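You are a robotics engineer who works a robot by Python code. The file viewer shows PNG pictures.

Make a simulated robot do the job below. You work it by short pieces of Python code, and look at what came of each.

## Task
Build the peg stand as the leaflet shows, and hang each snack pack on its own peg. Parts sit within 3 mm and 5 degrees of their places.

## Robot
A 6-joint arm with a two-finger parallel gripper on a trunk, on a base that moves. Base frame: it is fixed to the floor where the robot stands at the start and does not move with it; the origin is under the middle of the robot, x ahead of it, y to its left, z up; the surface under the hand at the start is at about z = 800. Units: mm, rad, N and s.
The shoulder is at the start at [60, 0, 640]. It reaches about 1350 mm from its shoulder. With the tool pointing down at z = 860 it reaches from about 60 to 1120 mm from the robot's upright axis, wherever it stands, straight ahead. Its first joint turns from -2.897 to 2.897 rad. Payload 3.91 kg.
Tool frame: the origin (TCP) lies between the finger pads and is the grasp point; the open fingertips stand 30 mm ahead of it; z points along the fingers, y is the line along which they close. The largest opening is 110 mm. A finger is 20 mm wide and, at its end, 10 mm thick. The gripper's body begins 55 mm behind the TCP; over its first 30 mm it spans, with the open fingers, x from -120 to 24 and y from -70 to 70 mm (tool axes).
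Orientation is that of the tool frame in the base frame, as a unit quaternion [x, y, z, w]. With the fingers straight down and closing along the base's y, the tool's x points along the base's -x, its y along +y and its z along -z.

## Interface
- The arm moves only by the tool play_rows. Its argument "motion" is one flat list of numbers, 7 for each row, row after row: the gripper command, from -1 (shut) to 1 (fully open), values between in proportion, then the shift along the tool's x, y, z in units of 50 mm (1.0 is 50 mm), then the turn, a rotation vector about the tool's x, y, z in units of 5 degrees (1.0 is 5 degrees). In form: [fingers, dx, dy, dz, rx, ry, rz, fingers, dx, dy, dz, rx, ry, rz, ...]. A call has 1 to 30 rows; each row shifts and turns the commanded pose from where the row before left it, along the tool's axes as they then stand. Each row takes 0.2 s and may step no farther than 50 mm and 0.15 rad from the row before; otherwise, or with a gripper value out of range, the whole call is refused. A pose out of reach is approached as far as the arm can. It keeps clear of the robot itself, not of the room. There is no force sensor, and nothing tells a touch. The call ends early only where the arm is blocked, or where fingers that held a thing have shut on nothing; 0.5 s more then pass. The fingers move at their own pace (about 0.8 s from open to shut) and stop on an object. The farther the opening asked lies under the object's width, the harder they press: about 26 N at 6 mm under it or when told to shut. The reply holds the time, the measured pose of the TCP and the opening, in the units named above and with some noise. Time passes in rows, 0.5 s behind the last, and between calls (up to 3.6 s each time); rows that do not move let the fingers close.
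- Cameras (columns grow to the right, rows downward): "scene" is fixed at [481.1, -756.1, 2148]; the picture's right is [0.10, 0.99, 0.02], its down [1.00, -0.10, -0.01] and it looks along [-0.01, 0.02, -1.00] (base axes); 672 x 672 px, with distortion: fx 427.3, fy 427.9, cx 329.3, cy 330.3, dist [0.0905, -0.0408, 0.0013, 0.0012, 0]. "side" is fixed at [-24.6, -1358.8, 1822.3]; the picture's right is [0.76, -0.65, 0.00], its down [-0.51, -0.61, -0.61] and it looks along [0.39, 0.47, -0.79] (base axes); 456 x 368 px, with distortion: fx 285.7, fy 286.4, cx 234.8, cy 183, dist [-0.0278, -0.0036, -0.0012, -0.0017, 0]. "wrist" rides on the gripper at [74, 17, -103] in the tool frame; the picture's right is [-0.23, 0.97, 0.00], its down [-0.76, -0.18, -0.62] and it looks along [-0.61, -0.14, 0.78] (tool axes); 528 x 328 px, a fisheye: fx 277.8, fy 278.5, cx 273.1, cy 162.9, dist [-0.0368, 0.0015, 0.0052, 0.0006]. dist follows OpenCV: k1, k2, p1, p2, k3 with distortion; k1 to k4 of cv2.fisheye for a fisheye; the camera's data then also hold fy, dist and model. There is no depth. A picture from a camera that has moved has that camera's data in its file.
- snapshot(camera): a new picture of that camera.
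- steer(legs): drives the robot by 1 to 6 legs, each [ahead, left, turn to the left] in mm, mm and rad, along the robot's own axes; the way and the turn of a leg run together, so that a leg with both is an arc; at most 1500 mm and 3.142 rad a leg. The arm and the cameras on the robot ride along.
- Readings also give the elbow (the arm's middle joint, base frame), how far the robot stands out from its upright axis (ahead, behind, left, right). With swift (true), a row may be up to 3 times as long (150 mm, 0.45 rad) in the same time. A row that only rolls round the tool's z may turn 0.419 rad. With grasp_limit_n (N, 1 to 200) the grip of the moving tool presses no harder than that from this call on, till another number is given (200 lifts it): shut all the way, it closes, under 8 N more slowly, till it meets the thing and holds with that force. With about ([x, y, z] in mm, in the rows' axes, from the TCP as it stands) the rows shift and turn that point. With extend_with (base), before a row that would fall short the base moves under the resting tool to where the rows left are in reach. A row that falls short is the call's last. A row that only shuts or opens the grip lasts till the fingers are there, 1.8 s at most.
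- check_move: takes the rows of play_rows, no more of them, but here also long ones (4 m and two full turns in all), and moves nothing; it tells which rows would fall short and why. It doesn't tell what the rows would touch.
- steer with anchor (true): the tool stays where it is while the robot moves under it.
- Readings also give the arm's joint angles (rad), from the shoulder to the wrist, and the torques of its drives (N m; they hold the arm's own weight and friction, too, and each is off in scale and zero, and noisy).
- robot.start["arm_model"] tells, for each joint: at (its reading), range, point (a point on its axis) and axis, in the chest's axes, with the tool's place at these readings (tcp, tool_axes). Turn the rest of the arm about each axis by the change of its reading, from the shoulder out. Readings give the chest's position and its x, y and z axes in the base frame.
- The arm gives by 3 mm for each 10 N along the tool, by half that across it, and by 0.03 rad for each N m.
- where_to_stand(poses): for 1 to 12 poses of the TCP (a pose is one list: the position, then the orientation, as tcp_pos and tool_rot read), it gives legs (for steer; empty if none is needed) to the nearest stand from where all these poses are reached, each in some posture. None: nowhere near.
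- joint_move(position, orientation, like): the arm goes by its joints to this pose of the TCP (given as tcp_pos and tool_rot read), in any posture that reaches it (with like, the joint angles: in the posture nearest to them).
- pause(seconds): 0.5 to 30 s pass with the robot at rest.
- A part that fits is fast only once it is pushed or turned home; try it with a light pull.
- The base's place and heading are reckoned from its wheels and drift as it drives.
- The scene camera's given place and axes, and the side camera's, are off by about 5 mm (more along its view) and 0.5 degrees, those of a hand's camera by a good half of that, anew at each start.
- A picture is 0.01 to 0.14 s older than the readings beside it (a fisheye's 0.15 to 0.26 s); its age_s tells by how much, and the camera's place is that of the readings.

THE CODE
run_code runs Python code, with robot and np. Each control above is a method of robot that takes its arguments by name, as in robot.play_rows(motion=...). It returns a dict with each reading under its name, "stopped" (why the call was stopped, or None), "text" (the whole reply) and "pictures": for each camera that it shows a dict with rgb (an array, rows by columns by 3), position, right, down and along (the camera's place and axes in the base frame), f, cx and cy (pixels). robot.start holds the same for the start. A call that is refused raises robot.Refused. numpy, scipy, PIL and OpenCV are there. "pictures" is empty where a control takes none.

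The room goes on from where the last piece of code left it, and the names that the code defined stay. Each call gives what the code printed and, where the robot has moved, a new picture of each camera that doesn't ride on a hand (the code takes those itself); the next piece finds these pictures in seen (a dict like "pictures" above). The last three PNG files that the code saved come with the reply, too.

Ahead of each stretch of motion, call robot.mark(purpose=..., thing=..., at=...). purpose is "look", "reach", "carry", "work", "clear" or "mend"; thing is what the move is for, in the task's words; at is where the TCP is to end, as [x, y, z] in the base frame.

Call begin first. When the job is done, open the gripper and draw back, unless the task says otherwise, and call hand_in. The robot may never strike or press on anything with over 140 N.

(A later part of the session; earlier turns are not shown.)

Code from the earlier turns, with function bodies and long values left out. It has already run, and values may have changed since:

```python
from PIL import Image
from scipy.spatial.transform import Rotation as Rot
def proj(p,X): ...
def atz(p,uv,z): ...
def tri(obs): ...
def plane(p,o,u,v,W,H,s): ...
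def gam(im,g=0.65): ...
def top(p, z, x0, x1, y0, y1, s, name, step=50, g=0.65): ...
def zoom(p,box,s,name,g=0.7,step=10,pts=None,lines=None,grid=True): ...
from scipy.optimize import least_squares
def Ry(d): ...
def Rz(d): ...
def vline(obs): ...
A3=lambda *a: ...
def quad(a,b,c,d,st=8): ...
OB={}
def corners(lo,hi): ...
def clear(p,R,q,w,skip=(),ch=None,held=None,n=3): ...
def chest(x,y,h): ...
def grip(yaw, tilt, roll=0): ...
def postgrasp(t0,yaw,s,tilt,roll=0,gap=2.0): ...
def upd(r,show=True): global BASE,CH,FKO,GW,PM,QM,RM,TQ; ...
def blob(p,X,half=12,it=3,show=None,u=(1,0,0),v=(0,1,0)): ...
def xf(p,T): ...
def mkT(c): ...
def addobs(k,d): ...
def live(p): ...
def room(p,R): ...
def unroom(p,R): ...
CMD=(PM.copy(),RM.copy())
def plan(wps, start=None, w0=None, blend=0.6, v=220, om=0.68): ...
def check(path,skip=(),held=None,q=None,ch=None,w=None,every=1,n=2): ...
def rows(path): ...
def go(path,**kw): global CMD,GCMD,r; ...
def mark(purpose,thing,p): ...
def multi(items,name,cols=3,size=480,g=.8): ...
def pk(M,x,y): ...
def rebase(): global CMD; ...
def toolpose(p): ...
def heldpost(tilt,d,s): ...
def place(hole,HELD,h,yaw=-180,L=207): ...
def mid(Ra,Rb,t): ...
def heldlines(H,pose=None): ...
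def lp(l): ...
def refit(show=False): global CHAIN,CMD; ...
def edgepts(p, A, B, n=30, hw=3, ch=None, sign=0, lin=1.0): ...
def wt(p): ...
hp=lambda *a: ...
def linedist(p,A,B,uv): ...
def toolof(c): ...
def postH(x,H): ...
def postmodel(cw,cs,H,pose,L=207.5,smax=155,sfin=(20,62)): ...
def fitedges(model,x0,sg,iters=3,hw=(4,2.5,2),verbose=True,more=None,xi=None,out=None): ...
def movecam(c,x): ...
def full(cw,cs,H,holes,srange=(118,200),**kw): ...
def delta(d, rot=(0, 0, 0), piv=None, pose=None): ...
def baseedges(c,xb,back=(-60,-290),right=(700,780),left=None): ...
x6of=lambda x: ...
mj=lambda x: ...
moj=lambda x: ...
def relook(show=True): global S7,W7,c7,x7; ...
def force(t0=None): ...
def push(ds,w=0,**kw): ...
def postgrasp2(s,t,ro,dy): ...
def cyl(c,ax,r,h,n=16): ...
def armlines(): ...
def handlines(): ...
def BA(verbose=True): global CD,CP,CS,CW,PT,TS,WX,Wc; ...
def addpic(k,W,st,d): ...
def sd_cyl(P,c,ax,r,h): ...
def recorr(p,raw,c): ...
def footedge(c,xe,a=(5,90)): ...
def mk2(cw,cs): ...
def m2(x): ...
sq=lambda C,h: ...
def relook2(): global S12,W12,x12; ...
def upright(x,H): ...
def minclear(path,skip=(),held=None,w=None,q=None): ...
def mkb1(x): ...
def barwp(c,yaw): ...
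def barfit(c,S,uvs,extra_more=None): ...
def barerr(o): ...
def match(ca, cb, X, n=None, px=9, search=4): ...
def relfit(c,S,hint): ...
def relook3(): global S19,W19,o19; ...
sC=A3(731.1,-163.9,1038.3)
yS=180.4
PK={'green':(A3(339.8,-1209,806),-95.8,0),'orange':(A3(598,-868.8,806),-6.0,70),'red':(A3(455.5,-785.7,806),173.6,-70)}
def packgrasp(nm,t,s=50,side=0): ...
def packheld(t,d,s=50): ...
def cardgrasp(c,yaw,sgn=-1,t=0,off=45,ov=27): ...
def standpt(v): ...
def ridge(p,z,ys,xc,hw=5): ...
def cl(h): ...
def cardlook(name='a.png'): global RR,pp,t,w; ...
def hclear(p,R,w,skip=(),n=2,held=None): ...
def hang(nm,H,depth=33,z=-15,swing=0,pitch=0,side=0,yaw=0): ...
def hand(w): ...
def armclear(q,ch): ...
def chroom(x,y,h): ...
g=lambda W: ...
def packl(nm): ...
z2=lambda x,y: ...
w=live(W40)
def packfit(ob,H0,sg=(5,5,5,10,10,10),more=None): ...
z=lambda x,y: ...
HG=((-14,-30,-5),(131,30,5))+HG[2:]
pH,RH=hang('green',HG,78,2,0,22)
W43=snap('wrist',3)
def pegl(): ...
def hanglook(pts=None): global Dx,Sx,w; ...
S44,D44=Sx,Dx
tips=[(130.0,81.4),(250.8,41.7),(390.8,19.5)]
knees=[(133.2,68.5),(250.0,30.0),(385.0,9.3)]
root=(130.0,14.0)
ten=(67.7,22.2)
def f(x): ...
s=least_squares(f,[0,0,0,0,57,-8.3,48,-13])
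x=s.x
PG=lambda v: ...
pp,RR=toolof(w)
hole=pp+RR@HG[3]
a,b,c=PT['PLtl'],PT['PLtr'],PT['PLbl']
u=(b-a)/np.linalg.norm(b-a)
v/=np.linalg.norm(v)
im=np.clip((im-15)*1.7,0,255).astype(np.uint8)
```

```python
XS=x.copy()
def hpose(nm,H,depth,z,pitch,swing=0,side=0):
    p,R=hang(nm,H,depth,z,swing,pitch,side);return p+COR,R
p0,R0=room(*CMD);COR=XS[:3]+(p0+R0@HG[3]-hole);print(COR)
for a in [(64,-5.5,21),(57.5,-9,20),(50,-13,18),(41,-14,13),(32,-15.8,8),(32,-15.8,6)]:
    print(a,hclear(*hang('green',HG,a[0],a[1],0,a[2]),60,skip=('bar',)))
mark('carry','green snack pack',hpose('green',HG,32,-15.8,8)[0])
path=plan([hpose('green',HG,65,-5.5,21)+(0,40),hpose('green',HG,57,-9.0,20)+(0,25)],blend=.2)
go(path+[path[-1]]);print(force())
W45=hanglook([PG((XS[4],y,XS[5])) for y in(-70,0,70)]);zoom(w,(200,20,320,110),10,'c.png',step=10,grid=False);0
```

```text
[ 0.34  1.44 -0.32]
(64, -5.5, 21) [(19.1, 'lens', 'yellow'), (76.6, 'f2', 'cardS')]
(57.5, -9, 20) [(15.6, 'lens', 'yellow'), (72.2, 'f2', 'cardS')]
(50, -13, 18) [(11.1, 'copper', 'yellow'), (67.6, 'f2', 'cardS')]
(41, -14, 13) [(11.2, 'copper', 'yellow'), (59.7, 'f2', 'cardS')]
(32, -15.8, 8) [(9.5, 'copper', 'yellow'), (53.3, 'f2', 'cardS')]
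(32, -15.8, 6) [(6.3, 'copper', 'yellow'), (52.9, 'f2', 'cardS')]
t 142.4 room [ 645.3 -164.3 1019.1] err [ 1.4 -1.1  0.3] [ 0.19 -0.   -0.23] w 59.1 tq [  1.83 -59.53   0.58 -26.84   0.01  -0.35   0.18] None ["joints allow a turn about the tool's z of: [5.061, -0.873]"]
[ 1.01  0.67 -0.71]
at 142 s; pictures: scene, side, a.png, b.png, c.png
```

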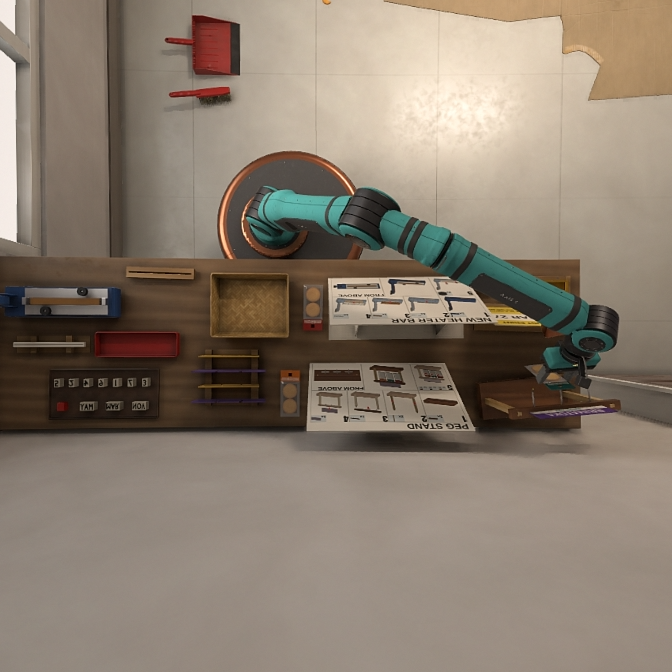

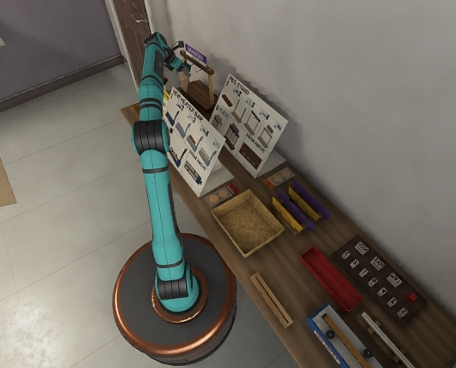

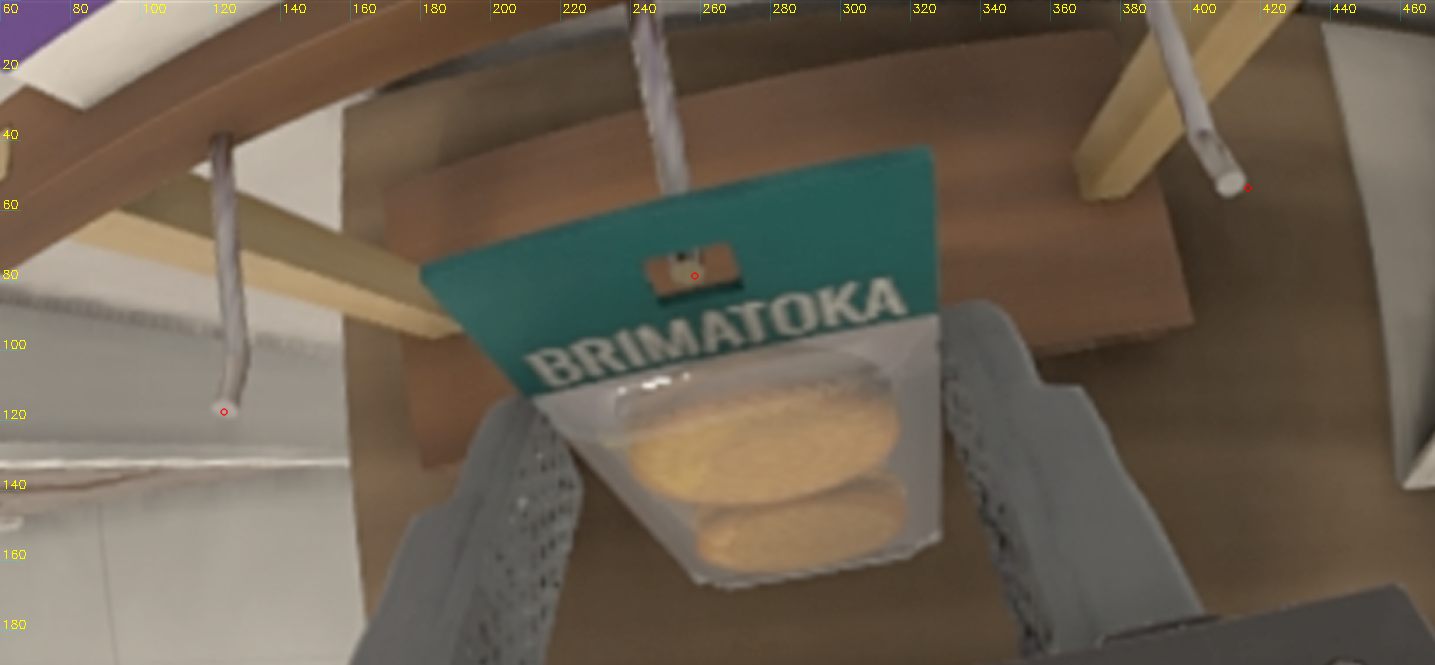

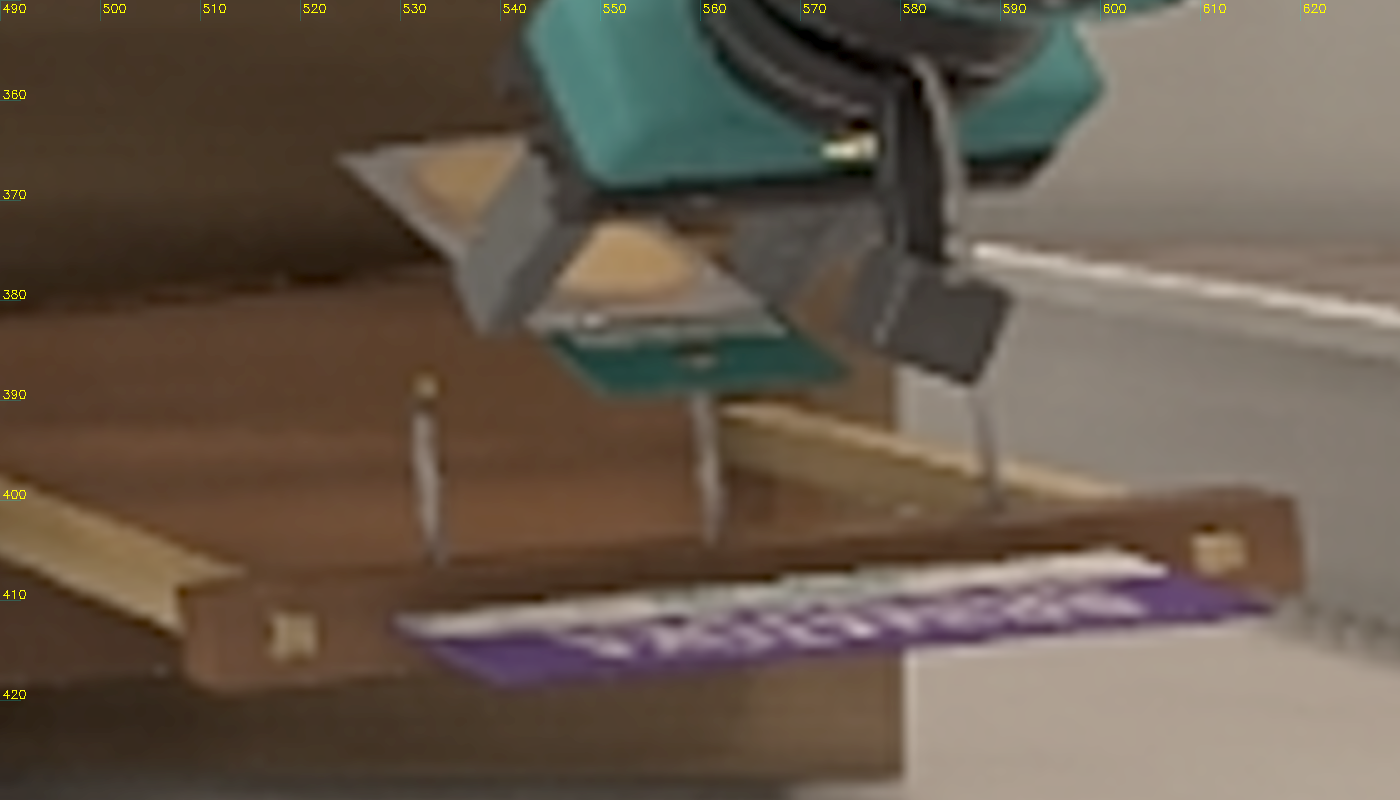

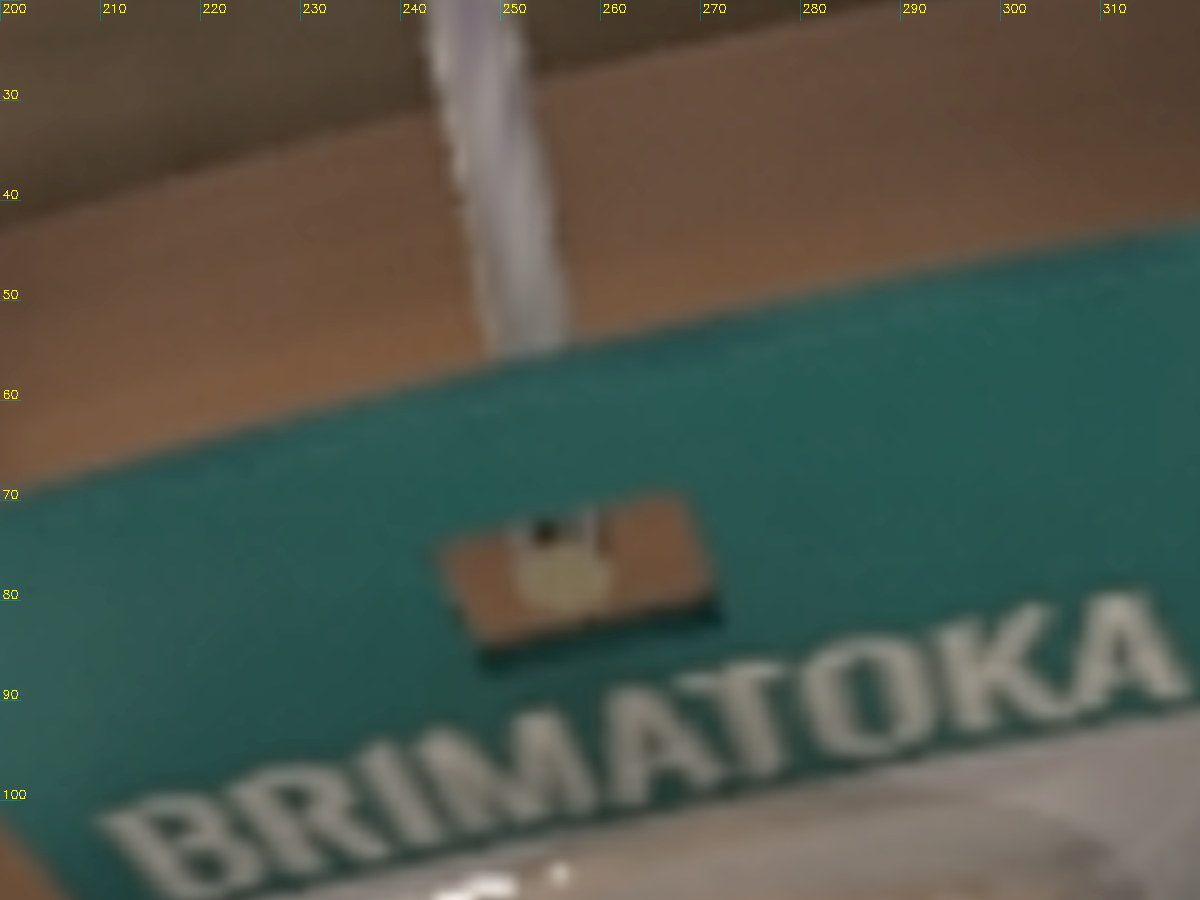

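```python
def tipfit(w,tips,H,extra_=None,zs=2.0):
    global COR
    def f(x):
        o=[(proj(w,standpt((XS[4],y,XS[5]))+x)-uv)/.4 for y,uv in tips.items()]+[x/np.array([5,5,zs])]
        if extra_: o+=[(proj(w,standpt(v)+x)-uv)/sg for v,uv,sg in extra_]
        return np.concatenate(o)
    s=least_squares(f,np.zeros(3));pp,RR=toolof(w);hole=pp+RR@H[3];p0,R0=room(*CMD)
    rel=Rz(-yS)@(hole-s.x-sC);c=s.x+(p0+R0@H[3]-hole)
    print('off',s.x,'sd',np.sqrt(np.diag(np.linalg.inv(s.jac.T@s.jac))),'res',s.fun.round(1),'\nhole in stand (depth,side,z)',rel,'COR',c,'pack rot',np.degrees(Rot.from_matrix(Rz(-yS)@RR@H[2]@Ry(-90)).as_rotvec()))
    return c
za=lambda x,y:(60+x/3.5,y/3.5)
c2=tipfit(w,{-70:za(225,409),0:(256.4,77.9),70:za(1231,184)},HG,[((12,-70,XS[7]),za(222,137),1)])
COR=.3*COR+.7*c2
path=plan([hpose('green',HG,50,-13,18)+(0,22),hpose('green',HG,41,-13.8,13.5)+(0,30),hpose('green',HG,32,-14.8,9)+(0,30)],blend=.2)
if np.linalg.norm(c2-COR)<1.5:
    go(path+[path[-1]]);print(force())
    W46=hanglook([PG((XS[4],y,XS[5])) for y in(-70,0,70)]);zoom(w,(200,20,320,130),8,'c.png',step=10,grid=False)
```

```text
off [ 0.26 -0.11 -1.08] sd [0.12 0.12 0.26] res [ 0.1 -1.3 -0.7  0.3  0.6  0.9  0.1 -0.  -0.5  0.   0. ] 
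hole in stand (depth,side,z) [57.57  0.71 -8.79] COR [ 0.91  2.15 -0.53] pack rot [ -0.14 -20.02  -0.09]
t 144.2 room [ 673.8 -163.7 1005.6] err [ 1.9 -1.1 -1.6] [-0.39  0.16 -0.01] w 59.1 tq [  1.85 -59.67   0.2  -27.34  -0.09  -0.44   0.2 ] None ["joints allow a turn about the tool's z of: [4.887, -1.047]"]
[ 0.77  0.36 -1.17]
at 144 s; pictures: scene, side, a.png, b.png, c.png
```

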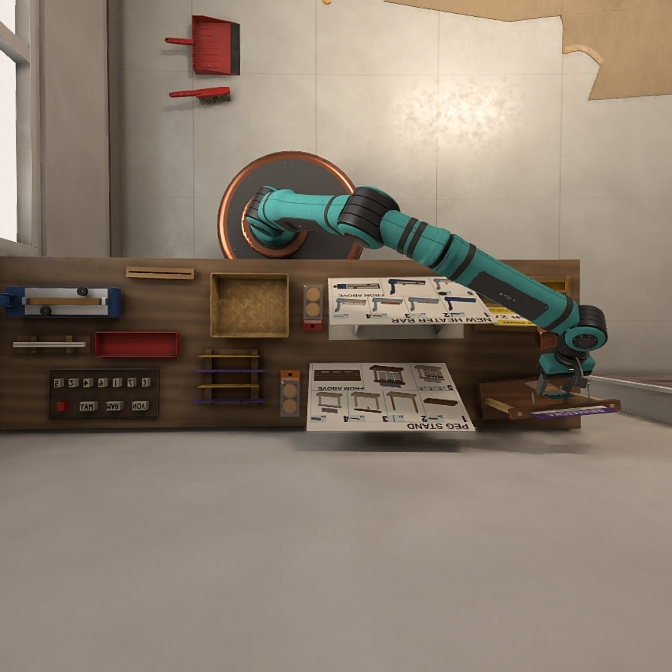

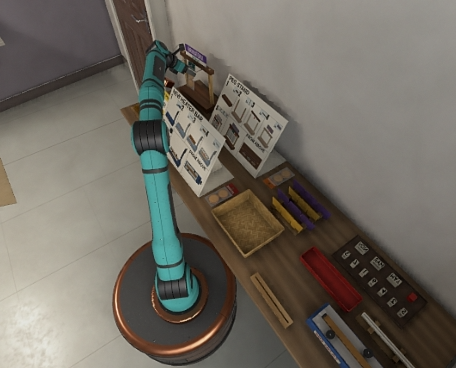

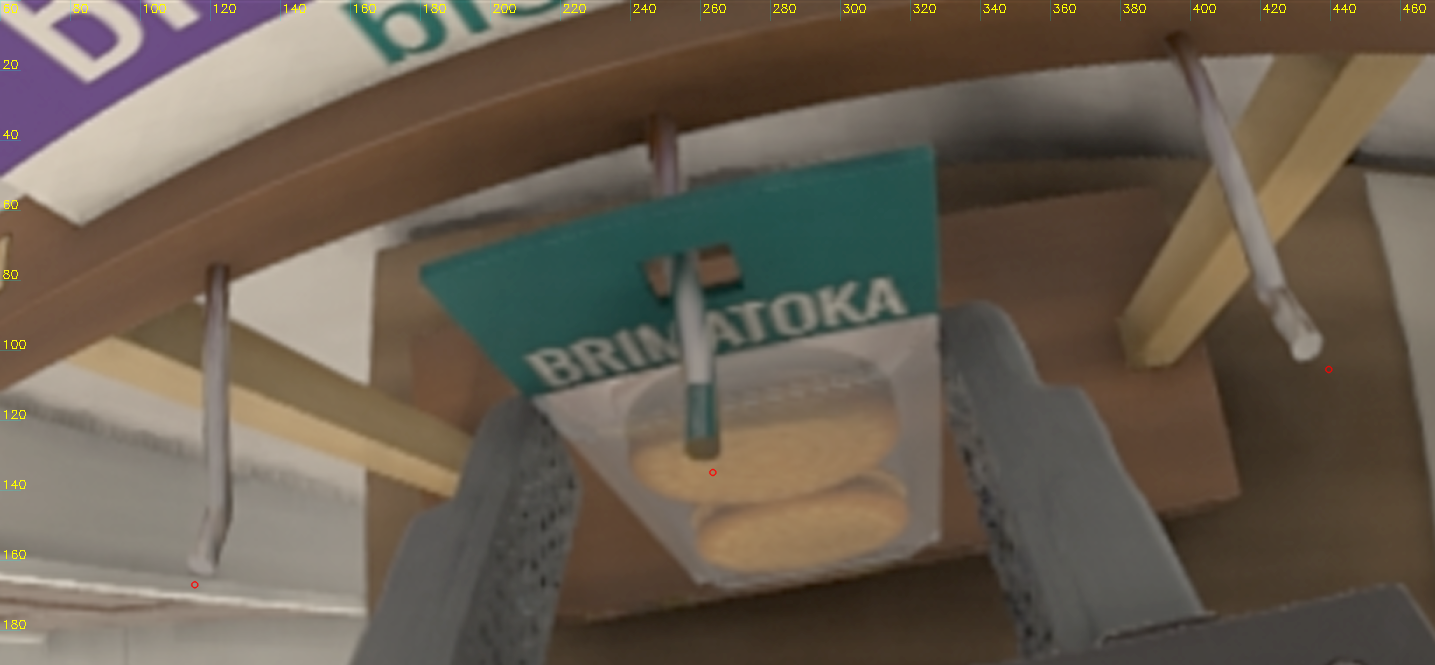

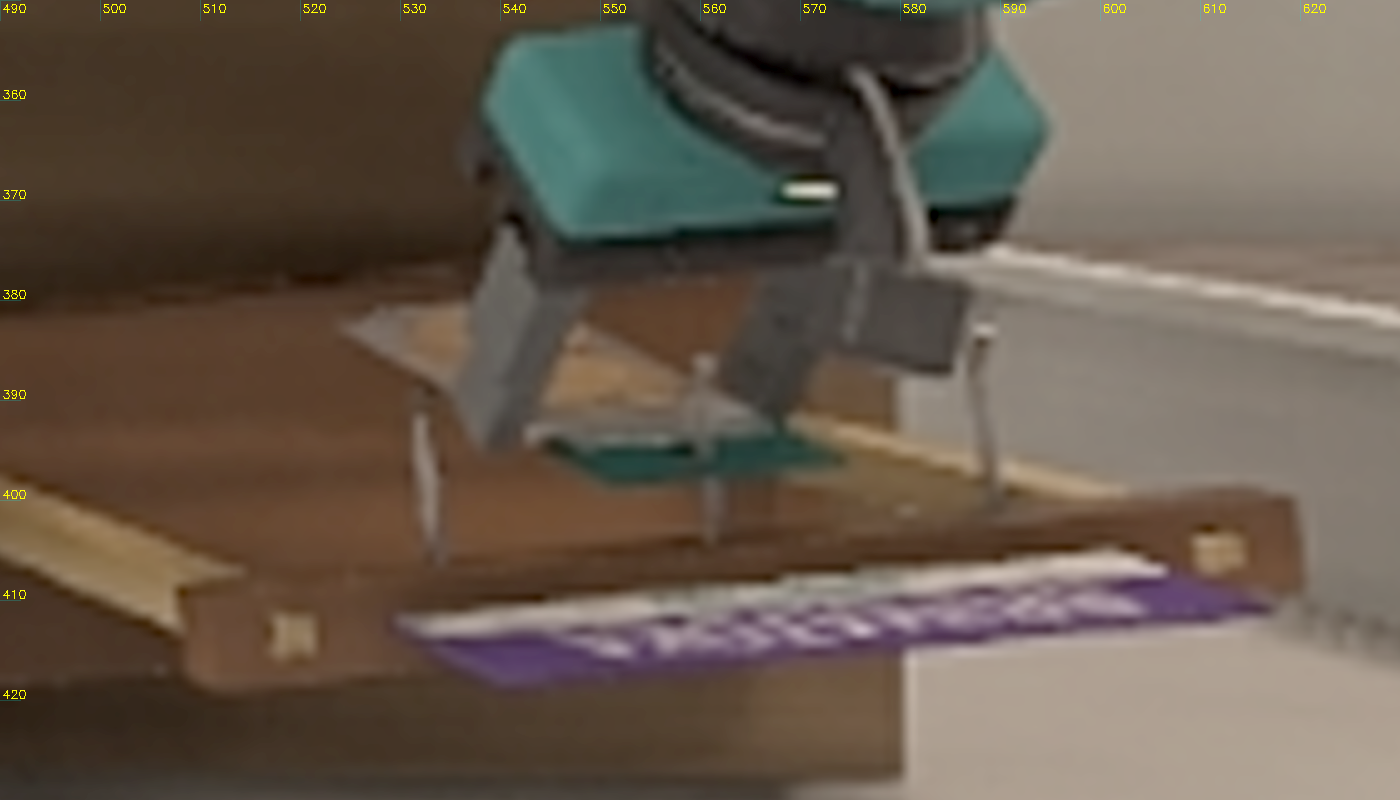

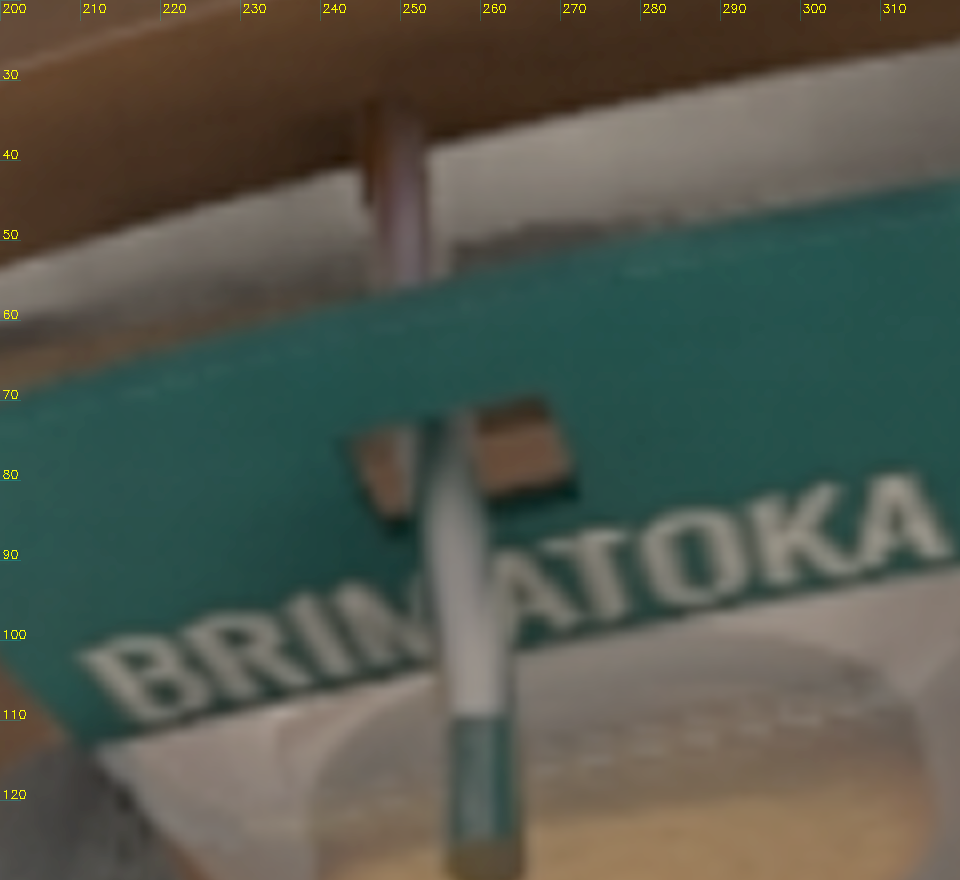

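```python
c2=tipfit(w,{-70:za(202,567),0:za(703,448),70:za(1306,347)},HG,[((12,-70,XS[7]),za(218,268),1),((12,0,XS[7]),za(662,121),1),((12,70,XS[7]),za(1179,39),1)])
# obstacles round the orange pack, from the picture taken on the way
w43=live(W43)
M=multi([(w43,(385,38),25),(w43,(390,85),25),(w43,(430,30),30),(w43,(330,45),30),(w43,(345,95),25),(w43,(455,110),70)],'a.png')
top(S44,830,480,760,-1000,-780,5,'b.png',step=20)
zoom(D44,(250,150,340,240),12,'c.png',step=10,grid=False);0
```

```text
off [ 2.49 -0.4  -1.5 ] sd [0.11 0.1  0.21] res [-1.7 -3.   0.8  0.6  0.1  1.5  0.5 -0.1 -0.8  0.1 -0.1 -0.3  0.2  0.   1.7] 
hole in stand (depth,side,z) [ 33.71   0.73 -15.09] COR [ 2.44  2.68 -0.17] pack rot [ 0.42 -9.22  0.04]
0 origin 360 13 scale 9.6
1 origin 365 60 scale 9.6
2 origin 400 0 scale 8.0
3 origin 300 15 scale 8.0
4 origin 320 70 scale 9.6
5 origin 385 40 scale 3.4285714285714284
at 144 s; pictures: a.png, b.png, c.png
```

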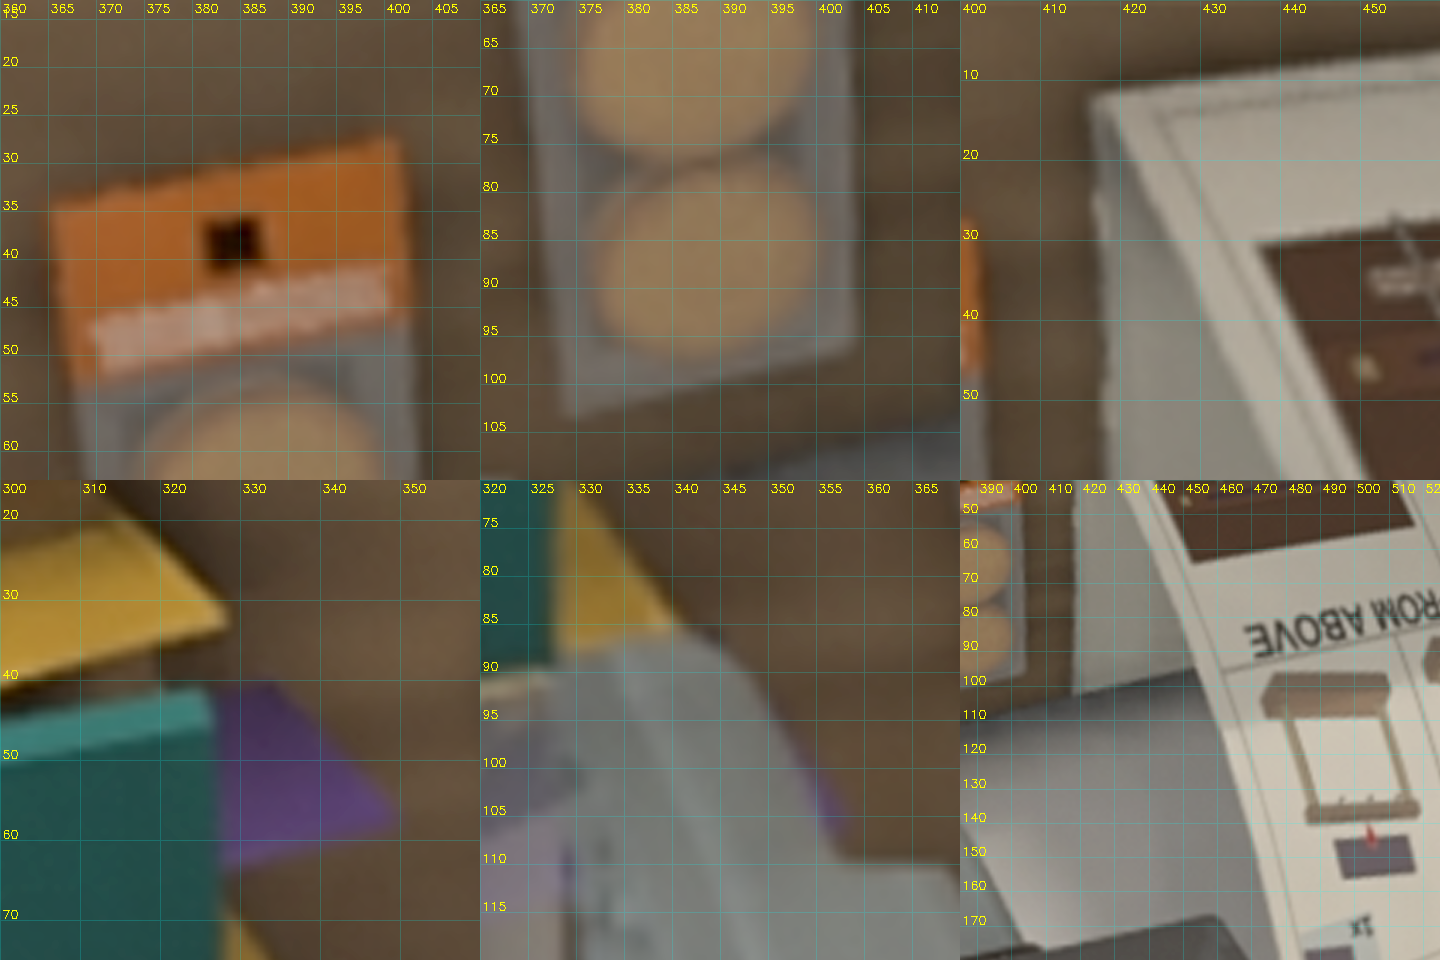

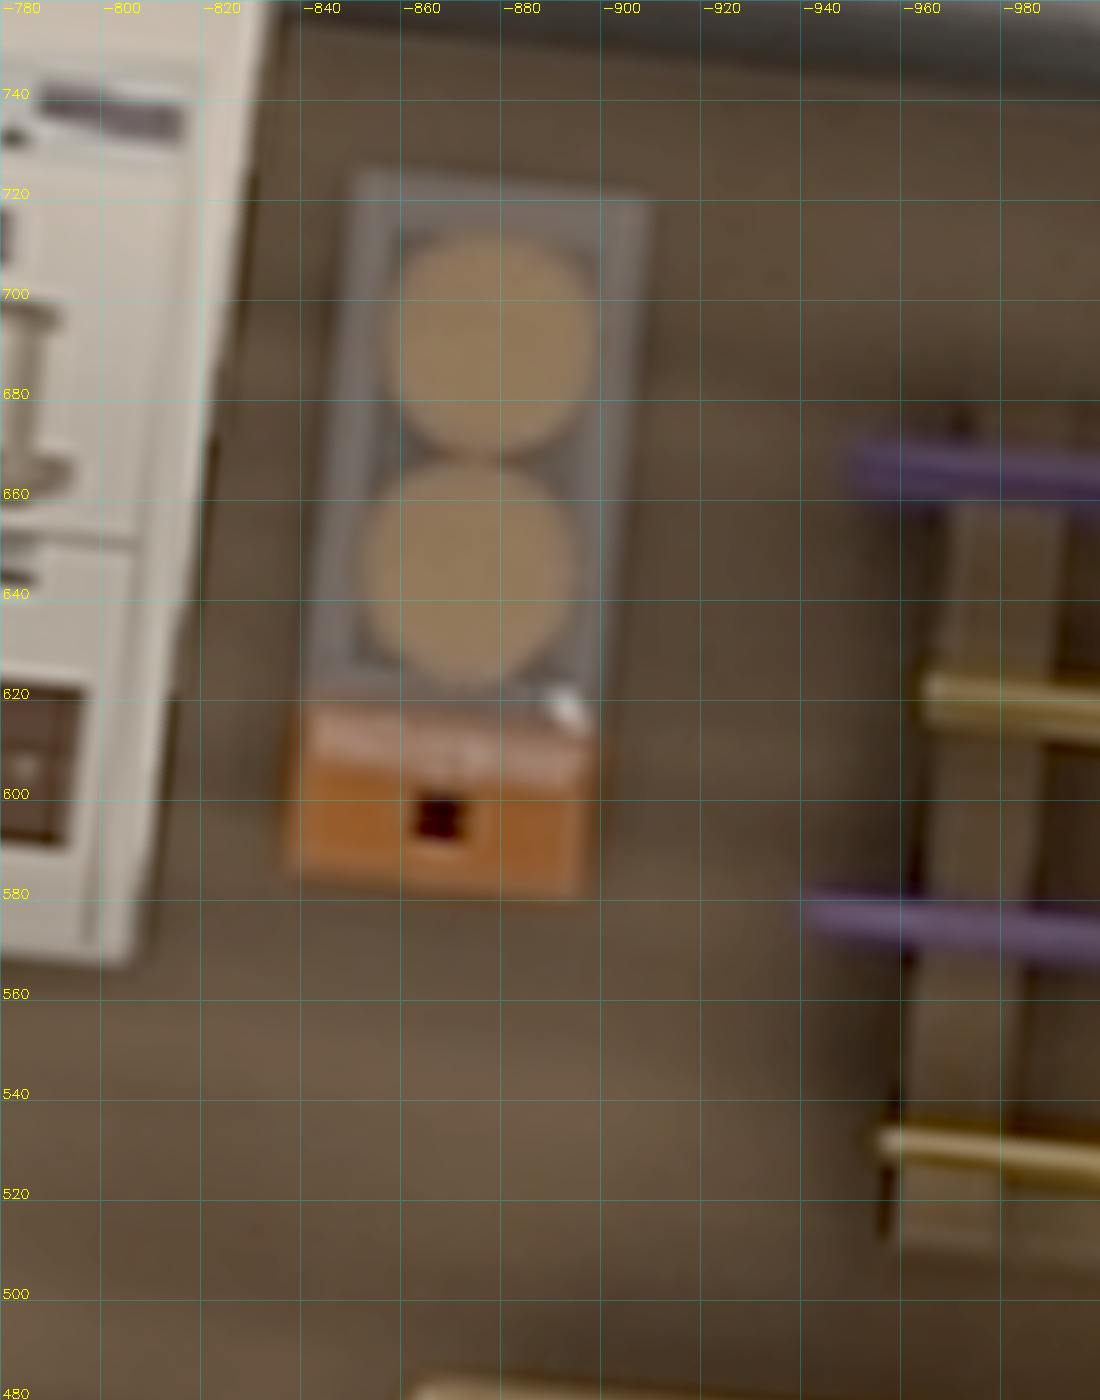

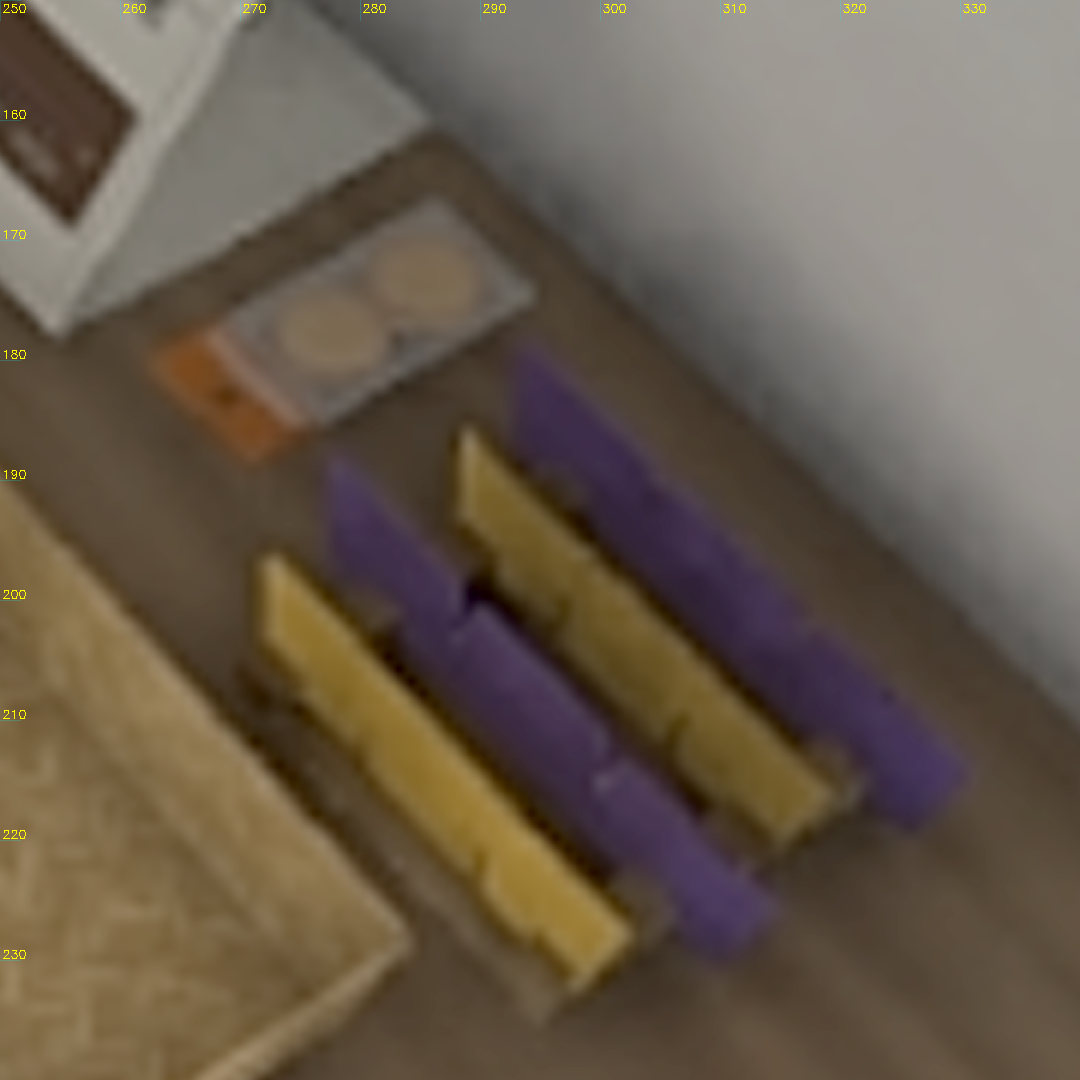

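```python
addobs('S',{'pur1':tuple(proj(S44,A3(579.5,-940,830))),'yel1':tuple(proj(S44,A3(533,-955.5,830))),'oFL':tuple(proj(S44,A3(720.5,-910,830))),'oFR':tuple(proj(S44,A3(726.5,-851,830)))})
addobs('D',{'pur1':(277.8,187.6),'yel1':(272.4,196.1),'oFL':(294.8,174.3),'oFR':(286.3,166.3)})
addpic('W43',W43,3,{'oh':pk(M,233,243),'PLbr':pk(M,1090,97),'pur1':pk(M,398,822),'yel1':pk(M,230,622),'oFL':pk(M,563,421),'oFR':pk(M,858,350)})
BA('W43')
w43=CP['W43']
oc=[atz(w43,pk(M,*v),805.5) for v in((50,203),(402,134),(563,421),(858,350),(233,243))];print(np.array(oc))
d=(oc[2]+oc[3]-oc[0]-oc[1])/2;print(np.degrees(np.arctan2(d[1],d[0])),np.linalg.norm(d),atz(w43,pk(M,1074,694),800))
P=OB['rack'];print(P[P[:,1]>-945][::8])
```

```text
W [-0.22 -0.07 -0.29] [1.01 2.71 2.49] sd [0.1  0.09 0.09] [0.38 0.43 0.44]
stand 3 [ 0.   -0.01 -2.01] [-27.02  -1.64   0.13] [0.   2.97 2.26 0.67]
[('W22', [0.0, -0.0, 0.0], [0.1, -0.2, -0.2]), ('W38', [0.0, -0.0, 0.0], [0.1, -0.2, 0.1]), ('W39', [-0.0, 0.0, 0.0], [0.0, 0.2, 0.0]), ('W43', [0.0, 0.0, 0.0], [0.0, 0.1, -0.2])]
PLbr [ 568.7 -807.2  804.8] sd [1.7 1.8 1.7] {'S': [-0.3, 0.2], 'D': [0.0, 0.7], 'W0': [-0.0, 0.0], 'W1': [0.1, -0.1], 'W43': [0.5, -0.0]}
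oh [ 598.3 -869.1  804.4] sd [1.9 1.9 1.9] {'S': [0.3, 0.1], 'D': [0.2, 0.1], 'W0': [-0.2, 0.3], 'W43': [-0.1, -0.2]}
pur1 [ 577.1 -935.9  857.6] sd [2.2 2.  2.5] {'S': [0.1, -0.0], 'D': [-0.1, 0.1], 'W43': [-0.0, 0.1]}
yel1 [ 531.6 -950.7  856.6] sd [2.2 2.  2.8] {'S': [0.2, -0.0], 'D': [0.1, -0.3], 'W43': [-0.2, -0.0]}
oFL [ 724.  -912.6  806.4] sd [2.4 2.  2.5] {'S': [0.0, -0.1], 'D': [0.3, 0.2], 'W43': [0.2, 0.0]}
oFR [ 730.2 -852.1  806. ] sd [2.3 1.9 2.5] {'S': [0.2, -0.1], 'D': [0.1, -0.0], 'W43': [-0.1, 0.1]}
[[ 581.15 -897.08  805.5 ]
 [ 587.04 -836.92  805.5 ]
 [ 724.7  -912.78  805.5 ]
 [ 730.52 -851.61  805.5 ]
 [ 598.07 -869.37  805.5 ]]
-6.0424550508337145 144.31530552400037 [ 763.13 -821.65  800.  ]
[[ 511.52 -938.28  864.  ]
 [ 542.24 -941.09  864.  ]
 [ 572.97 -943.9   864.  ]
 [ 619.85 -940.36  864.  ]
 [ 512.28 -930.51  864.  ]
 [ 512.28 -930.51  835.56]
 [ 512.28 -930.51  807.11]
 [ 550.7  -934.03  864.  ]
 [ 612.17 -939.66  864.  ]
 [ 512.28 -930.51  856.89]
 [ 573.75 -936.14  856.89]
 [ 635.22 -941.77  856.89]
 [ 535.33 -932.62  849.78]
 [ 596.8  -938.25  849.78]
 [ 658.27 -943.88  849.78]
 [ 558.38 -934.73  842.67]
 [ 619.85 -940.36  842.67]
 [ 519.97 -931.21  835.56]
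 [ 581.44 -936.84  835.56]
 [ 642.9  -942.48  835.56]
 [ 543.02 -933.33  828.44]
 [ 604.49 -938.96  828.44]
 [ 665.96 -944.59  828.44]
 [ 566.07 -935.44  821.33]
 [ 627.54 -941.07  821.33]
 [ 527.65 -931.92  814.22]
 [ 589.12 -937.55  814.22]
 [ 650.59 -943.18  814.22]
 [ 550.7  -934.03  807.11]
 [ 612.17 -939.66  807.11]
 [ 512.28 -930.51  800.  ]
 [ 573.75 -936.14  800.  ]
 [ 635.22 -941.77  800.  ]]
at 144 s; pictures: none, as the robot has not moved
```

```python
COR=tipfit(live(W46),{-70:za(202,567),0:za(703,448),70:za(1306,347)},HG,[((12,-70,XS[7]),za(218,268),1),((12,0,XS[7]),za(662,121),1),((12,70,XS[7]),za(1179,39),1)])
PK['orange']=(A3(598.2,-869.2,805.0),-6.0,70)
OB['pegleaf']=quad(PT['PLtl'],PT['PLtr'],PT['PLbr'],PT['PLbl'],6)
OB['pegside']=np.vstack([quad(PT['PLbr'],PT['PLtr'],A3(763,-825,1064),A3(763,-825,802),6),np.linspace(PT['PLbr'],PT['PLtr'],200)])
bc=[A3(293.5,-841,858),A3(484.2,-857.8,858.8),A3(460.4,-1087,860),A3(270.7,-1070.5,858)]
OB['rim']=np.vstack([np.linspace(bc[i],bc[(i+1)%4],150) for i in range(4)])
def packgrasp(nm,t,s=50,side=0,low=5):
    h,yaw,_=PK[nm];R=grip(yaw,t);tt=np.radians(t);d=30-(low-10*np.sin(tt))/np.cos(tt)
    return h+Rz(yaw)@A3(s,side,0)-d*R[:,2],R,d
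for t_ in(28,30,32,34,36):
  for s in(32,36,40):
    for side in(0,-3):
        p,R,d=packgrasp('orange',t_,s,side);H=packheld(t_,d,s);need=[]
        for dep,zz in((65,-6),(32,-15.5)):
            for pi in range(0,40,2):
                if hclear(*hang('orange',H,dep,zz,4,pi),60,skip=('bar',))[0][0]>=9:break
            need.append(pi)
        print(t_,s,side,hclear(p,R,72,n=4,skip=('rim',)),need)
H=packheld(35,31,40);p,R=hang('orange',H,32,-15,5,0);print(p+R@(H[3]+H[2]@A3(130,0,0)),p+R@H[3])
```

```text
off [-0.51  0.31 -1.36] sd [0.11 0.1  0.21] res [-1.8 -3.7  0.7  0.6  0.2  2.1 -0.1  0.1 -0.7  0.2 -0.3 -0.2  0.1  0.2  1.9] 
hole in stand (depth,side,z) [ 33.71   0.71 -15.1 ] COR [-0.56  3.39 -0.03] pack rot [ 0.43 -9.21  0.16]
28 32 0 [(1.5, 'body', 'pegside'), (1.7, 'body', 'pegleaf'), (12.6, 'body', 'rack'), (19.4, 'cam', 'basket')] [22, 2]
28 32 -3 [(4.3, 'body', 'pegside'), (4.4, 'body', 'pegleaf'), (10.1, 'body', 'rack'), (19.1, 'cam', 'basket')] [22, 2]
28 36 0 [(1.2, 'body', 'pegside'), (1.3, 'body', 'pegleaf'), (12.1, 'body', 'rack'), (21.1, 'cam', 'basket')] [24, 4]
28 36 -3 [(4.2, 'body', 'pegside'), (4.3, 'body', 'pegleaf'), (9.4, 'body', 'rack'), (20.8, 'cam', 'basket')] [24, 4]
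28 40 0 [(1.2, 'body', 'pegleaf'), (1.2, 'body', 'pegside'), (12.5, 'body', 'rack'), (22.8, 'cam', 'basket')] [24, 4]
28 40 -3 [(4.2, 'body', 'pegleaf'), (4.2, 'body', 'pegside'), (9.9, 'body', 'rack'), (22.4, 'cam', 'basket')] [24, 4]
30 32 0 [(3.6, 'body', 'pegside'), (4.5, 'body', 'pegleaf'), (11.7, 'body', 'rack'), (14.3, 'cam', 'basket')] [20, 0]
30 32 -3 [(5.4, 'body', 'pegside'), (6.1, 'body', 'pegleaf'), (8.9, 'body', 'rack'), (13.9, 'cam', 'basket')] [20, 0]
30 36 0 [(1.3, 'body', 'pegside'), (1.4, 'body', 'pegleaf'), (11.7, 'body', 'rack'), (15.9, 'cam', 'basket')] [22, 2]
30 36 -3 [(4.3, 'body', 'pegleaf'), (4.3, 'body', 'pegside'), (8.9, 'body', 'rack'), (15.4, 'cam', 'basket')] [22, 2]
30 40 0 [(1.2, 'body', 'pegside'), (1.3, 'body', 'pegleaf'), (11.7, 'body', 'rack'), (17.4, 'cam', 'basket')] [24, 2]
30 40 -3 [(4.2, 'body', 'pegleaf'), (4.2, 'body', 'pegside'), (8.8, 'body', 'rack'), (17.0, 'cam', 'basket')] [24, 2]
32 32 0 [(5.9, 'body', 'pegside'), (6.0, 'body', 'pegleaf'), (9.2, 'cam', 'basket'), (11.4, 'body', 'rack')] [18, 0]
32 32 -3 [(7.2, 'body', 'pegside'), (7.3, 'body', 'pegleaf'), (8.4, 'body', 'rack'), (8.7, 'cam', 'basket')] [18, 0]
32 36 0 [(2.8, 'body', 'pegside'), (3.7, 'body', 'pegleaf'), (10.7, 'cam', 'basket'), (11.6, 'body', 'rack')] [20, 0]
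32 36 -3 [(4.9, 'body', 'pegside'), (5.5, 'body', 'pegleaf'), (8.8, 'body', 'rack'), (10.1, 'cam', 'basket')] [20, 0]
32 40 0 [(1.2, 'body', 'pegside'), (1.3, 'body', 'pegleaf'), (11.3, 'body', 'rack'), (12.2, 'cam', 'basket')] [22, 0]
32 40 -3 [(4.2, 'body', 'pegside'), (4.3, 'body', 'pegleaf'), (8.3, 'body', 'rack'), (11.5, 'cam', 'basket')] [22, 0]
34 32 0 [(4.6, 'cam', 'basket'), (7.2, 'carr', 'pegside'), (7.3, 'carr', 'pegleaf'), (11.4, 'body', 'rack')] [16, 6]
34 32 -3 [(3.4, 'cam', 'basket'), (8.4, 'body', 'rack'), (9.3, 'body', 'pegleaf'), (9.3, 'body', 'pegside')] [16, 6]
34 36 0 [(4.9, 'body', 'pegside'), (5.0, 'body', 'pegleaf'), (5.9, 'cam', 'basket'), (11.3, 'body', 'rack')] [18, 8]
34 36 -3 [(4.7, 'cam', 'basket'), (6.4, 'body', 'pegleaf'), (6.4, 'body', 'pegside'), (8.3, 'body', 'rack')] [18, 8]
34 40 0 [(1.9, 'body', 'pegside'), (2.8, 'body', 'pegleaf'), (7.3, 'cam', 'basket'), (11.2, 'body', 'rack')] [20, 0]
34 40 -3 [(4.5, 'body', 'pegside'), (4.9, 'body', 'pegleaf'), (6.0, 'cam', 'basket'), (8.2, 'body', 'rack')] [20, 0]
36 32 0 [(2.7, 'cam', 'basket'), (7.6, 'carr', 'pegleaf'), (7.6, 'carr', 'pegside'), (11.3, 'body', 'rack')] [14, 4]
36 32 -3 [(-0.2, 'cam', 'basket'), (8.3, 'body', 'rack'), (10.5, 'carr', 'pegleaf'), (10.5, 'carr', 'pegside')] [14, 4]
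36 36 0 [(3.4, 'cam', 'basket'), (7.1, 'carr', 'pegleaf'), (7.1, 'carr', 'pegside'), (11.3, 'body', 'rack')] [16, 6]
36 36 -3 [(0.5, 'cam', 'basket'), (8.3, 'body', 'pegside'), (8.3, 'body', 'rack'), (8.4, 'body', 'pegleaf')] [16, 6]
36 40 0 [(3.9, 'body', 'pegleaf'), (3.9, 'body', 'pegside'), (4.2, 'cam', 'basket'), (11.2, 'body', 'rack')] [18, 6]
36 40 -3 [(1.3, 'cam', 'basket'), (5.6, 'body', 'pegleaf'), (5.6, 'body', 'pegside'), (8.2, 'body', 'rack')] [18, 6]
[ 699.67 -245.45  893.79] [ 699.59 -234.12 1023.3 ]
at 144 s; pictures: none, as the robot has not moved
```

```python
p1,R1=delta((1.0,.5,-.5))
mark('clear','green snack pack',p1+A3(-42,0,70))
go([(p1,R1,0),(p1,R1,74)]+plan([(p1+A3(-18,0,24),R1,74,90),(p1+A3(-42,-3,70),Ry(8)@R1,74,170)],start=(p1,R1),w0=74,blend=.2))
W47=hanglook([])
```

```text
t 146.2 room [ 629.1 -163.2 1075.6] err [ 1.3  1.1 -1.2] [-0.42  0.14  0.09] w 73.7 tq [  1.94 -58.19   0.69 -26.97  -0.14  -0.34   0.18] None ["joints allow a turn about the tool's z of: [5.061, -0.873]"]
at 146 s; pictures: scene, side, a.png, b.png, c.png
```

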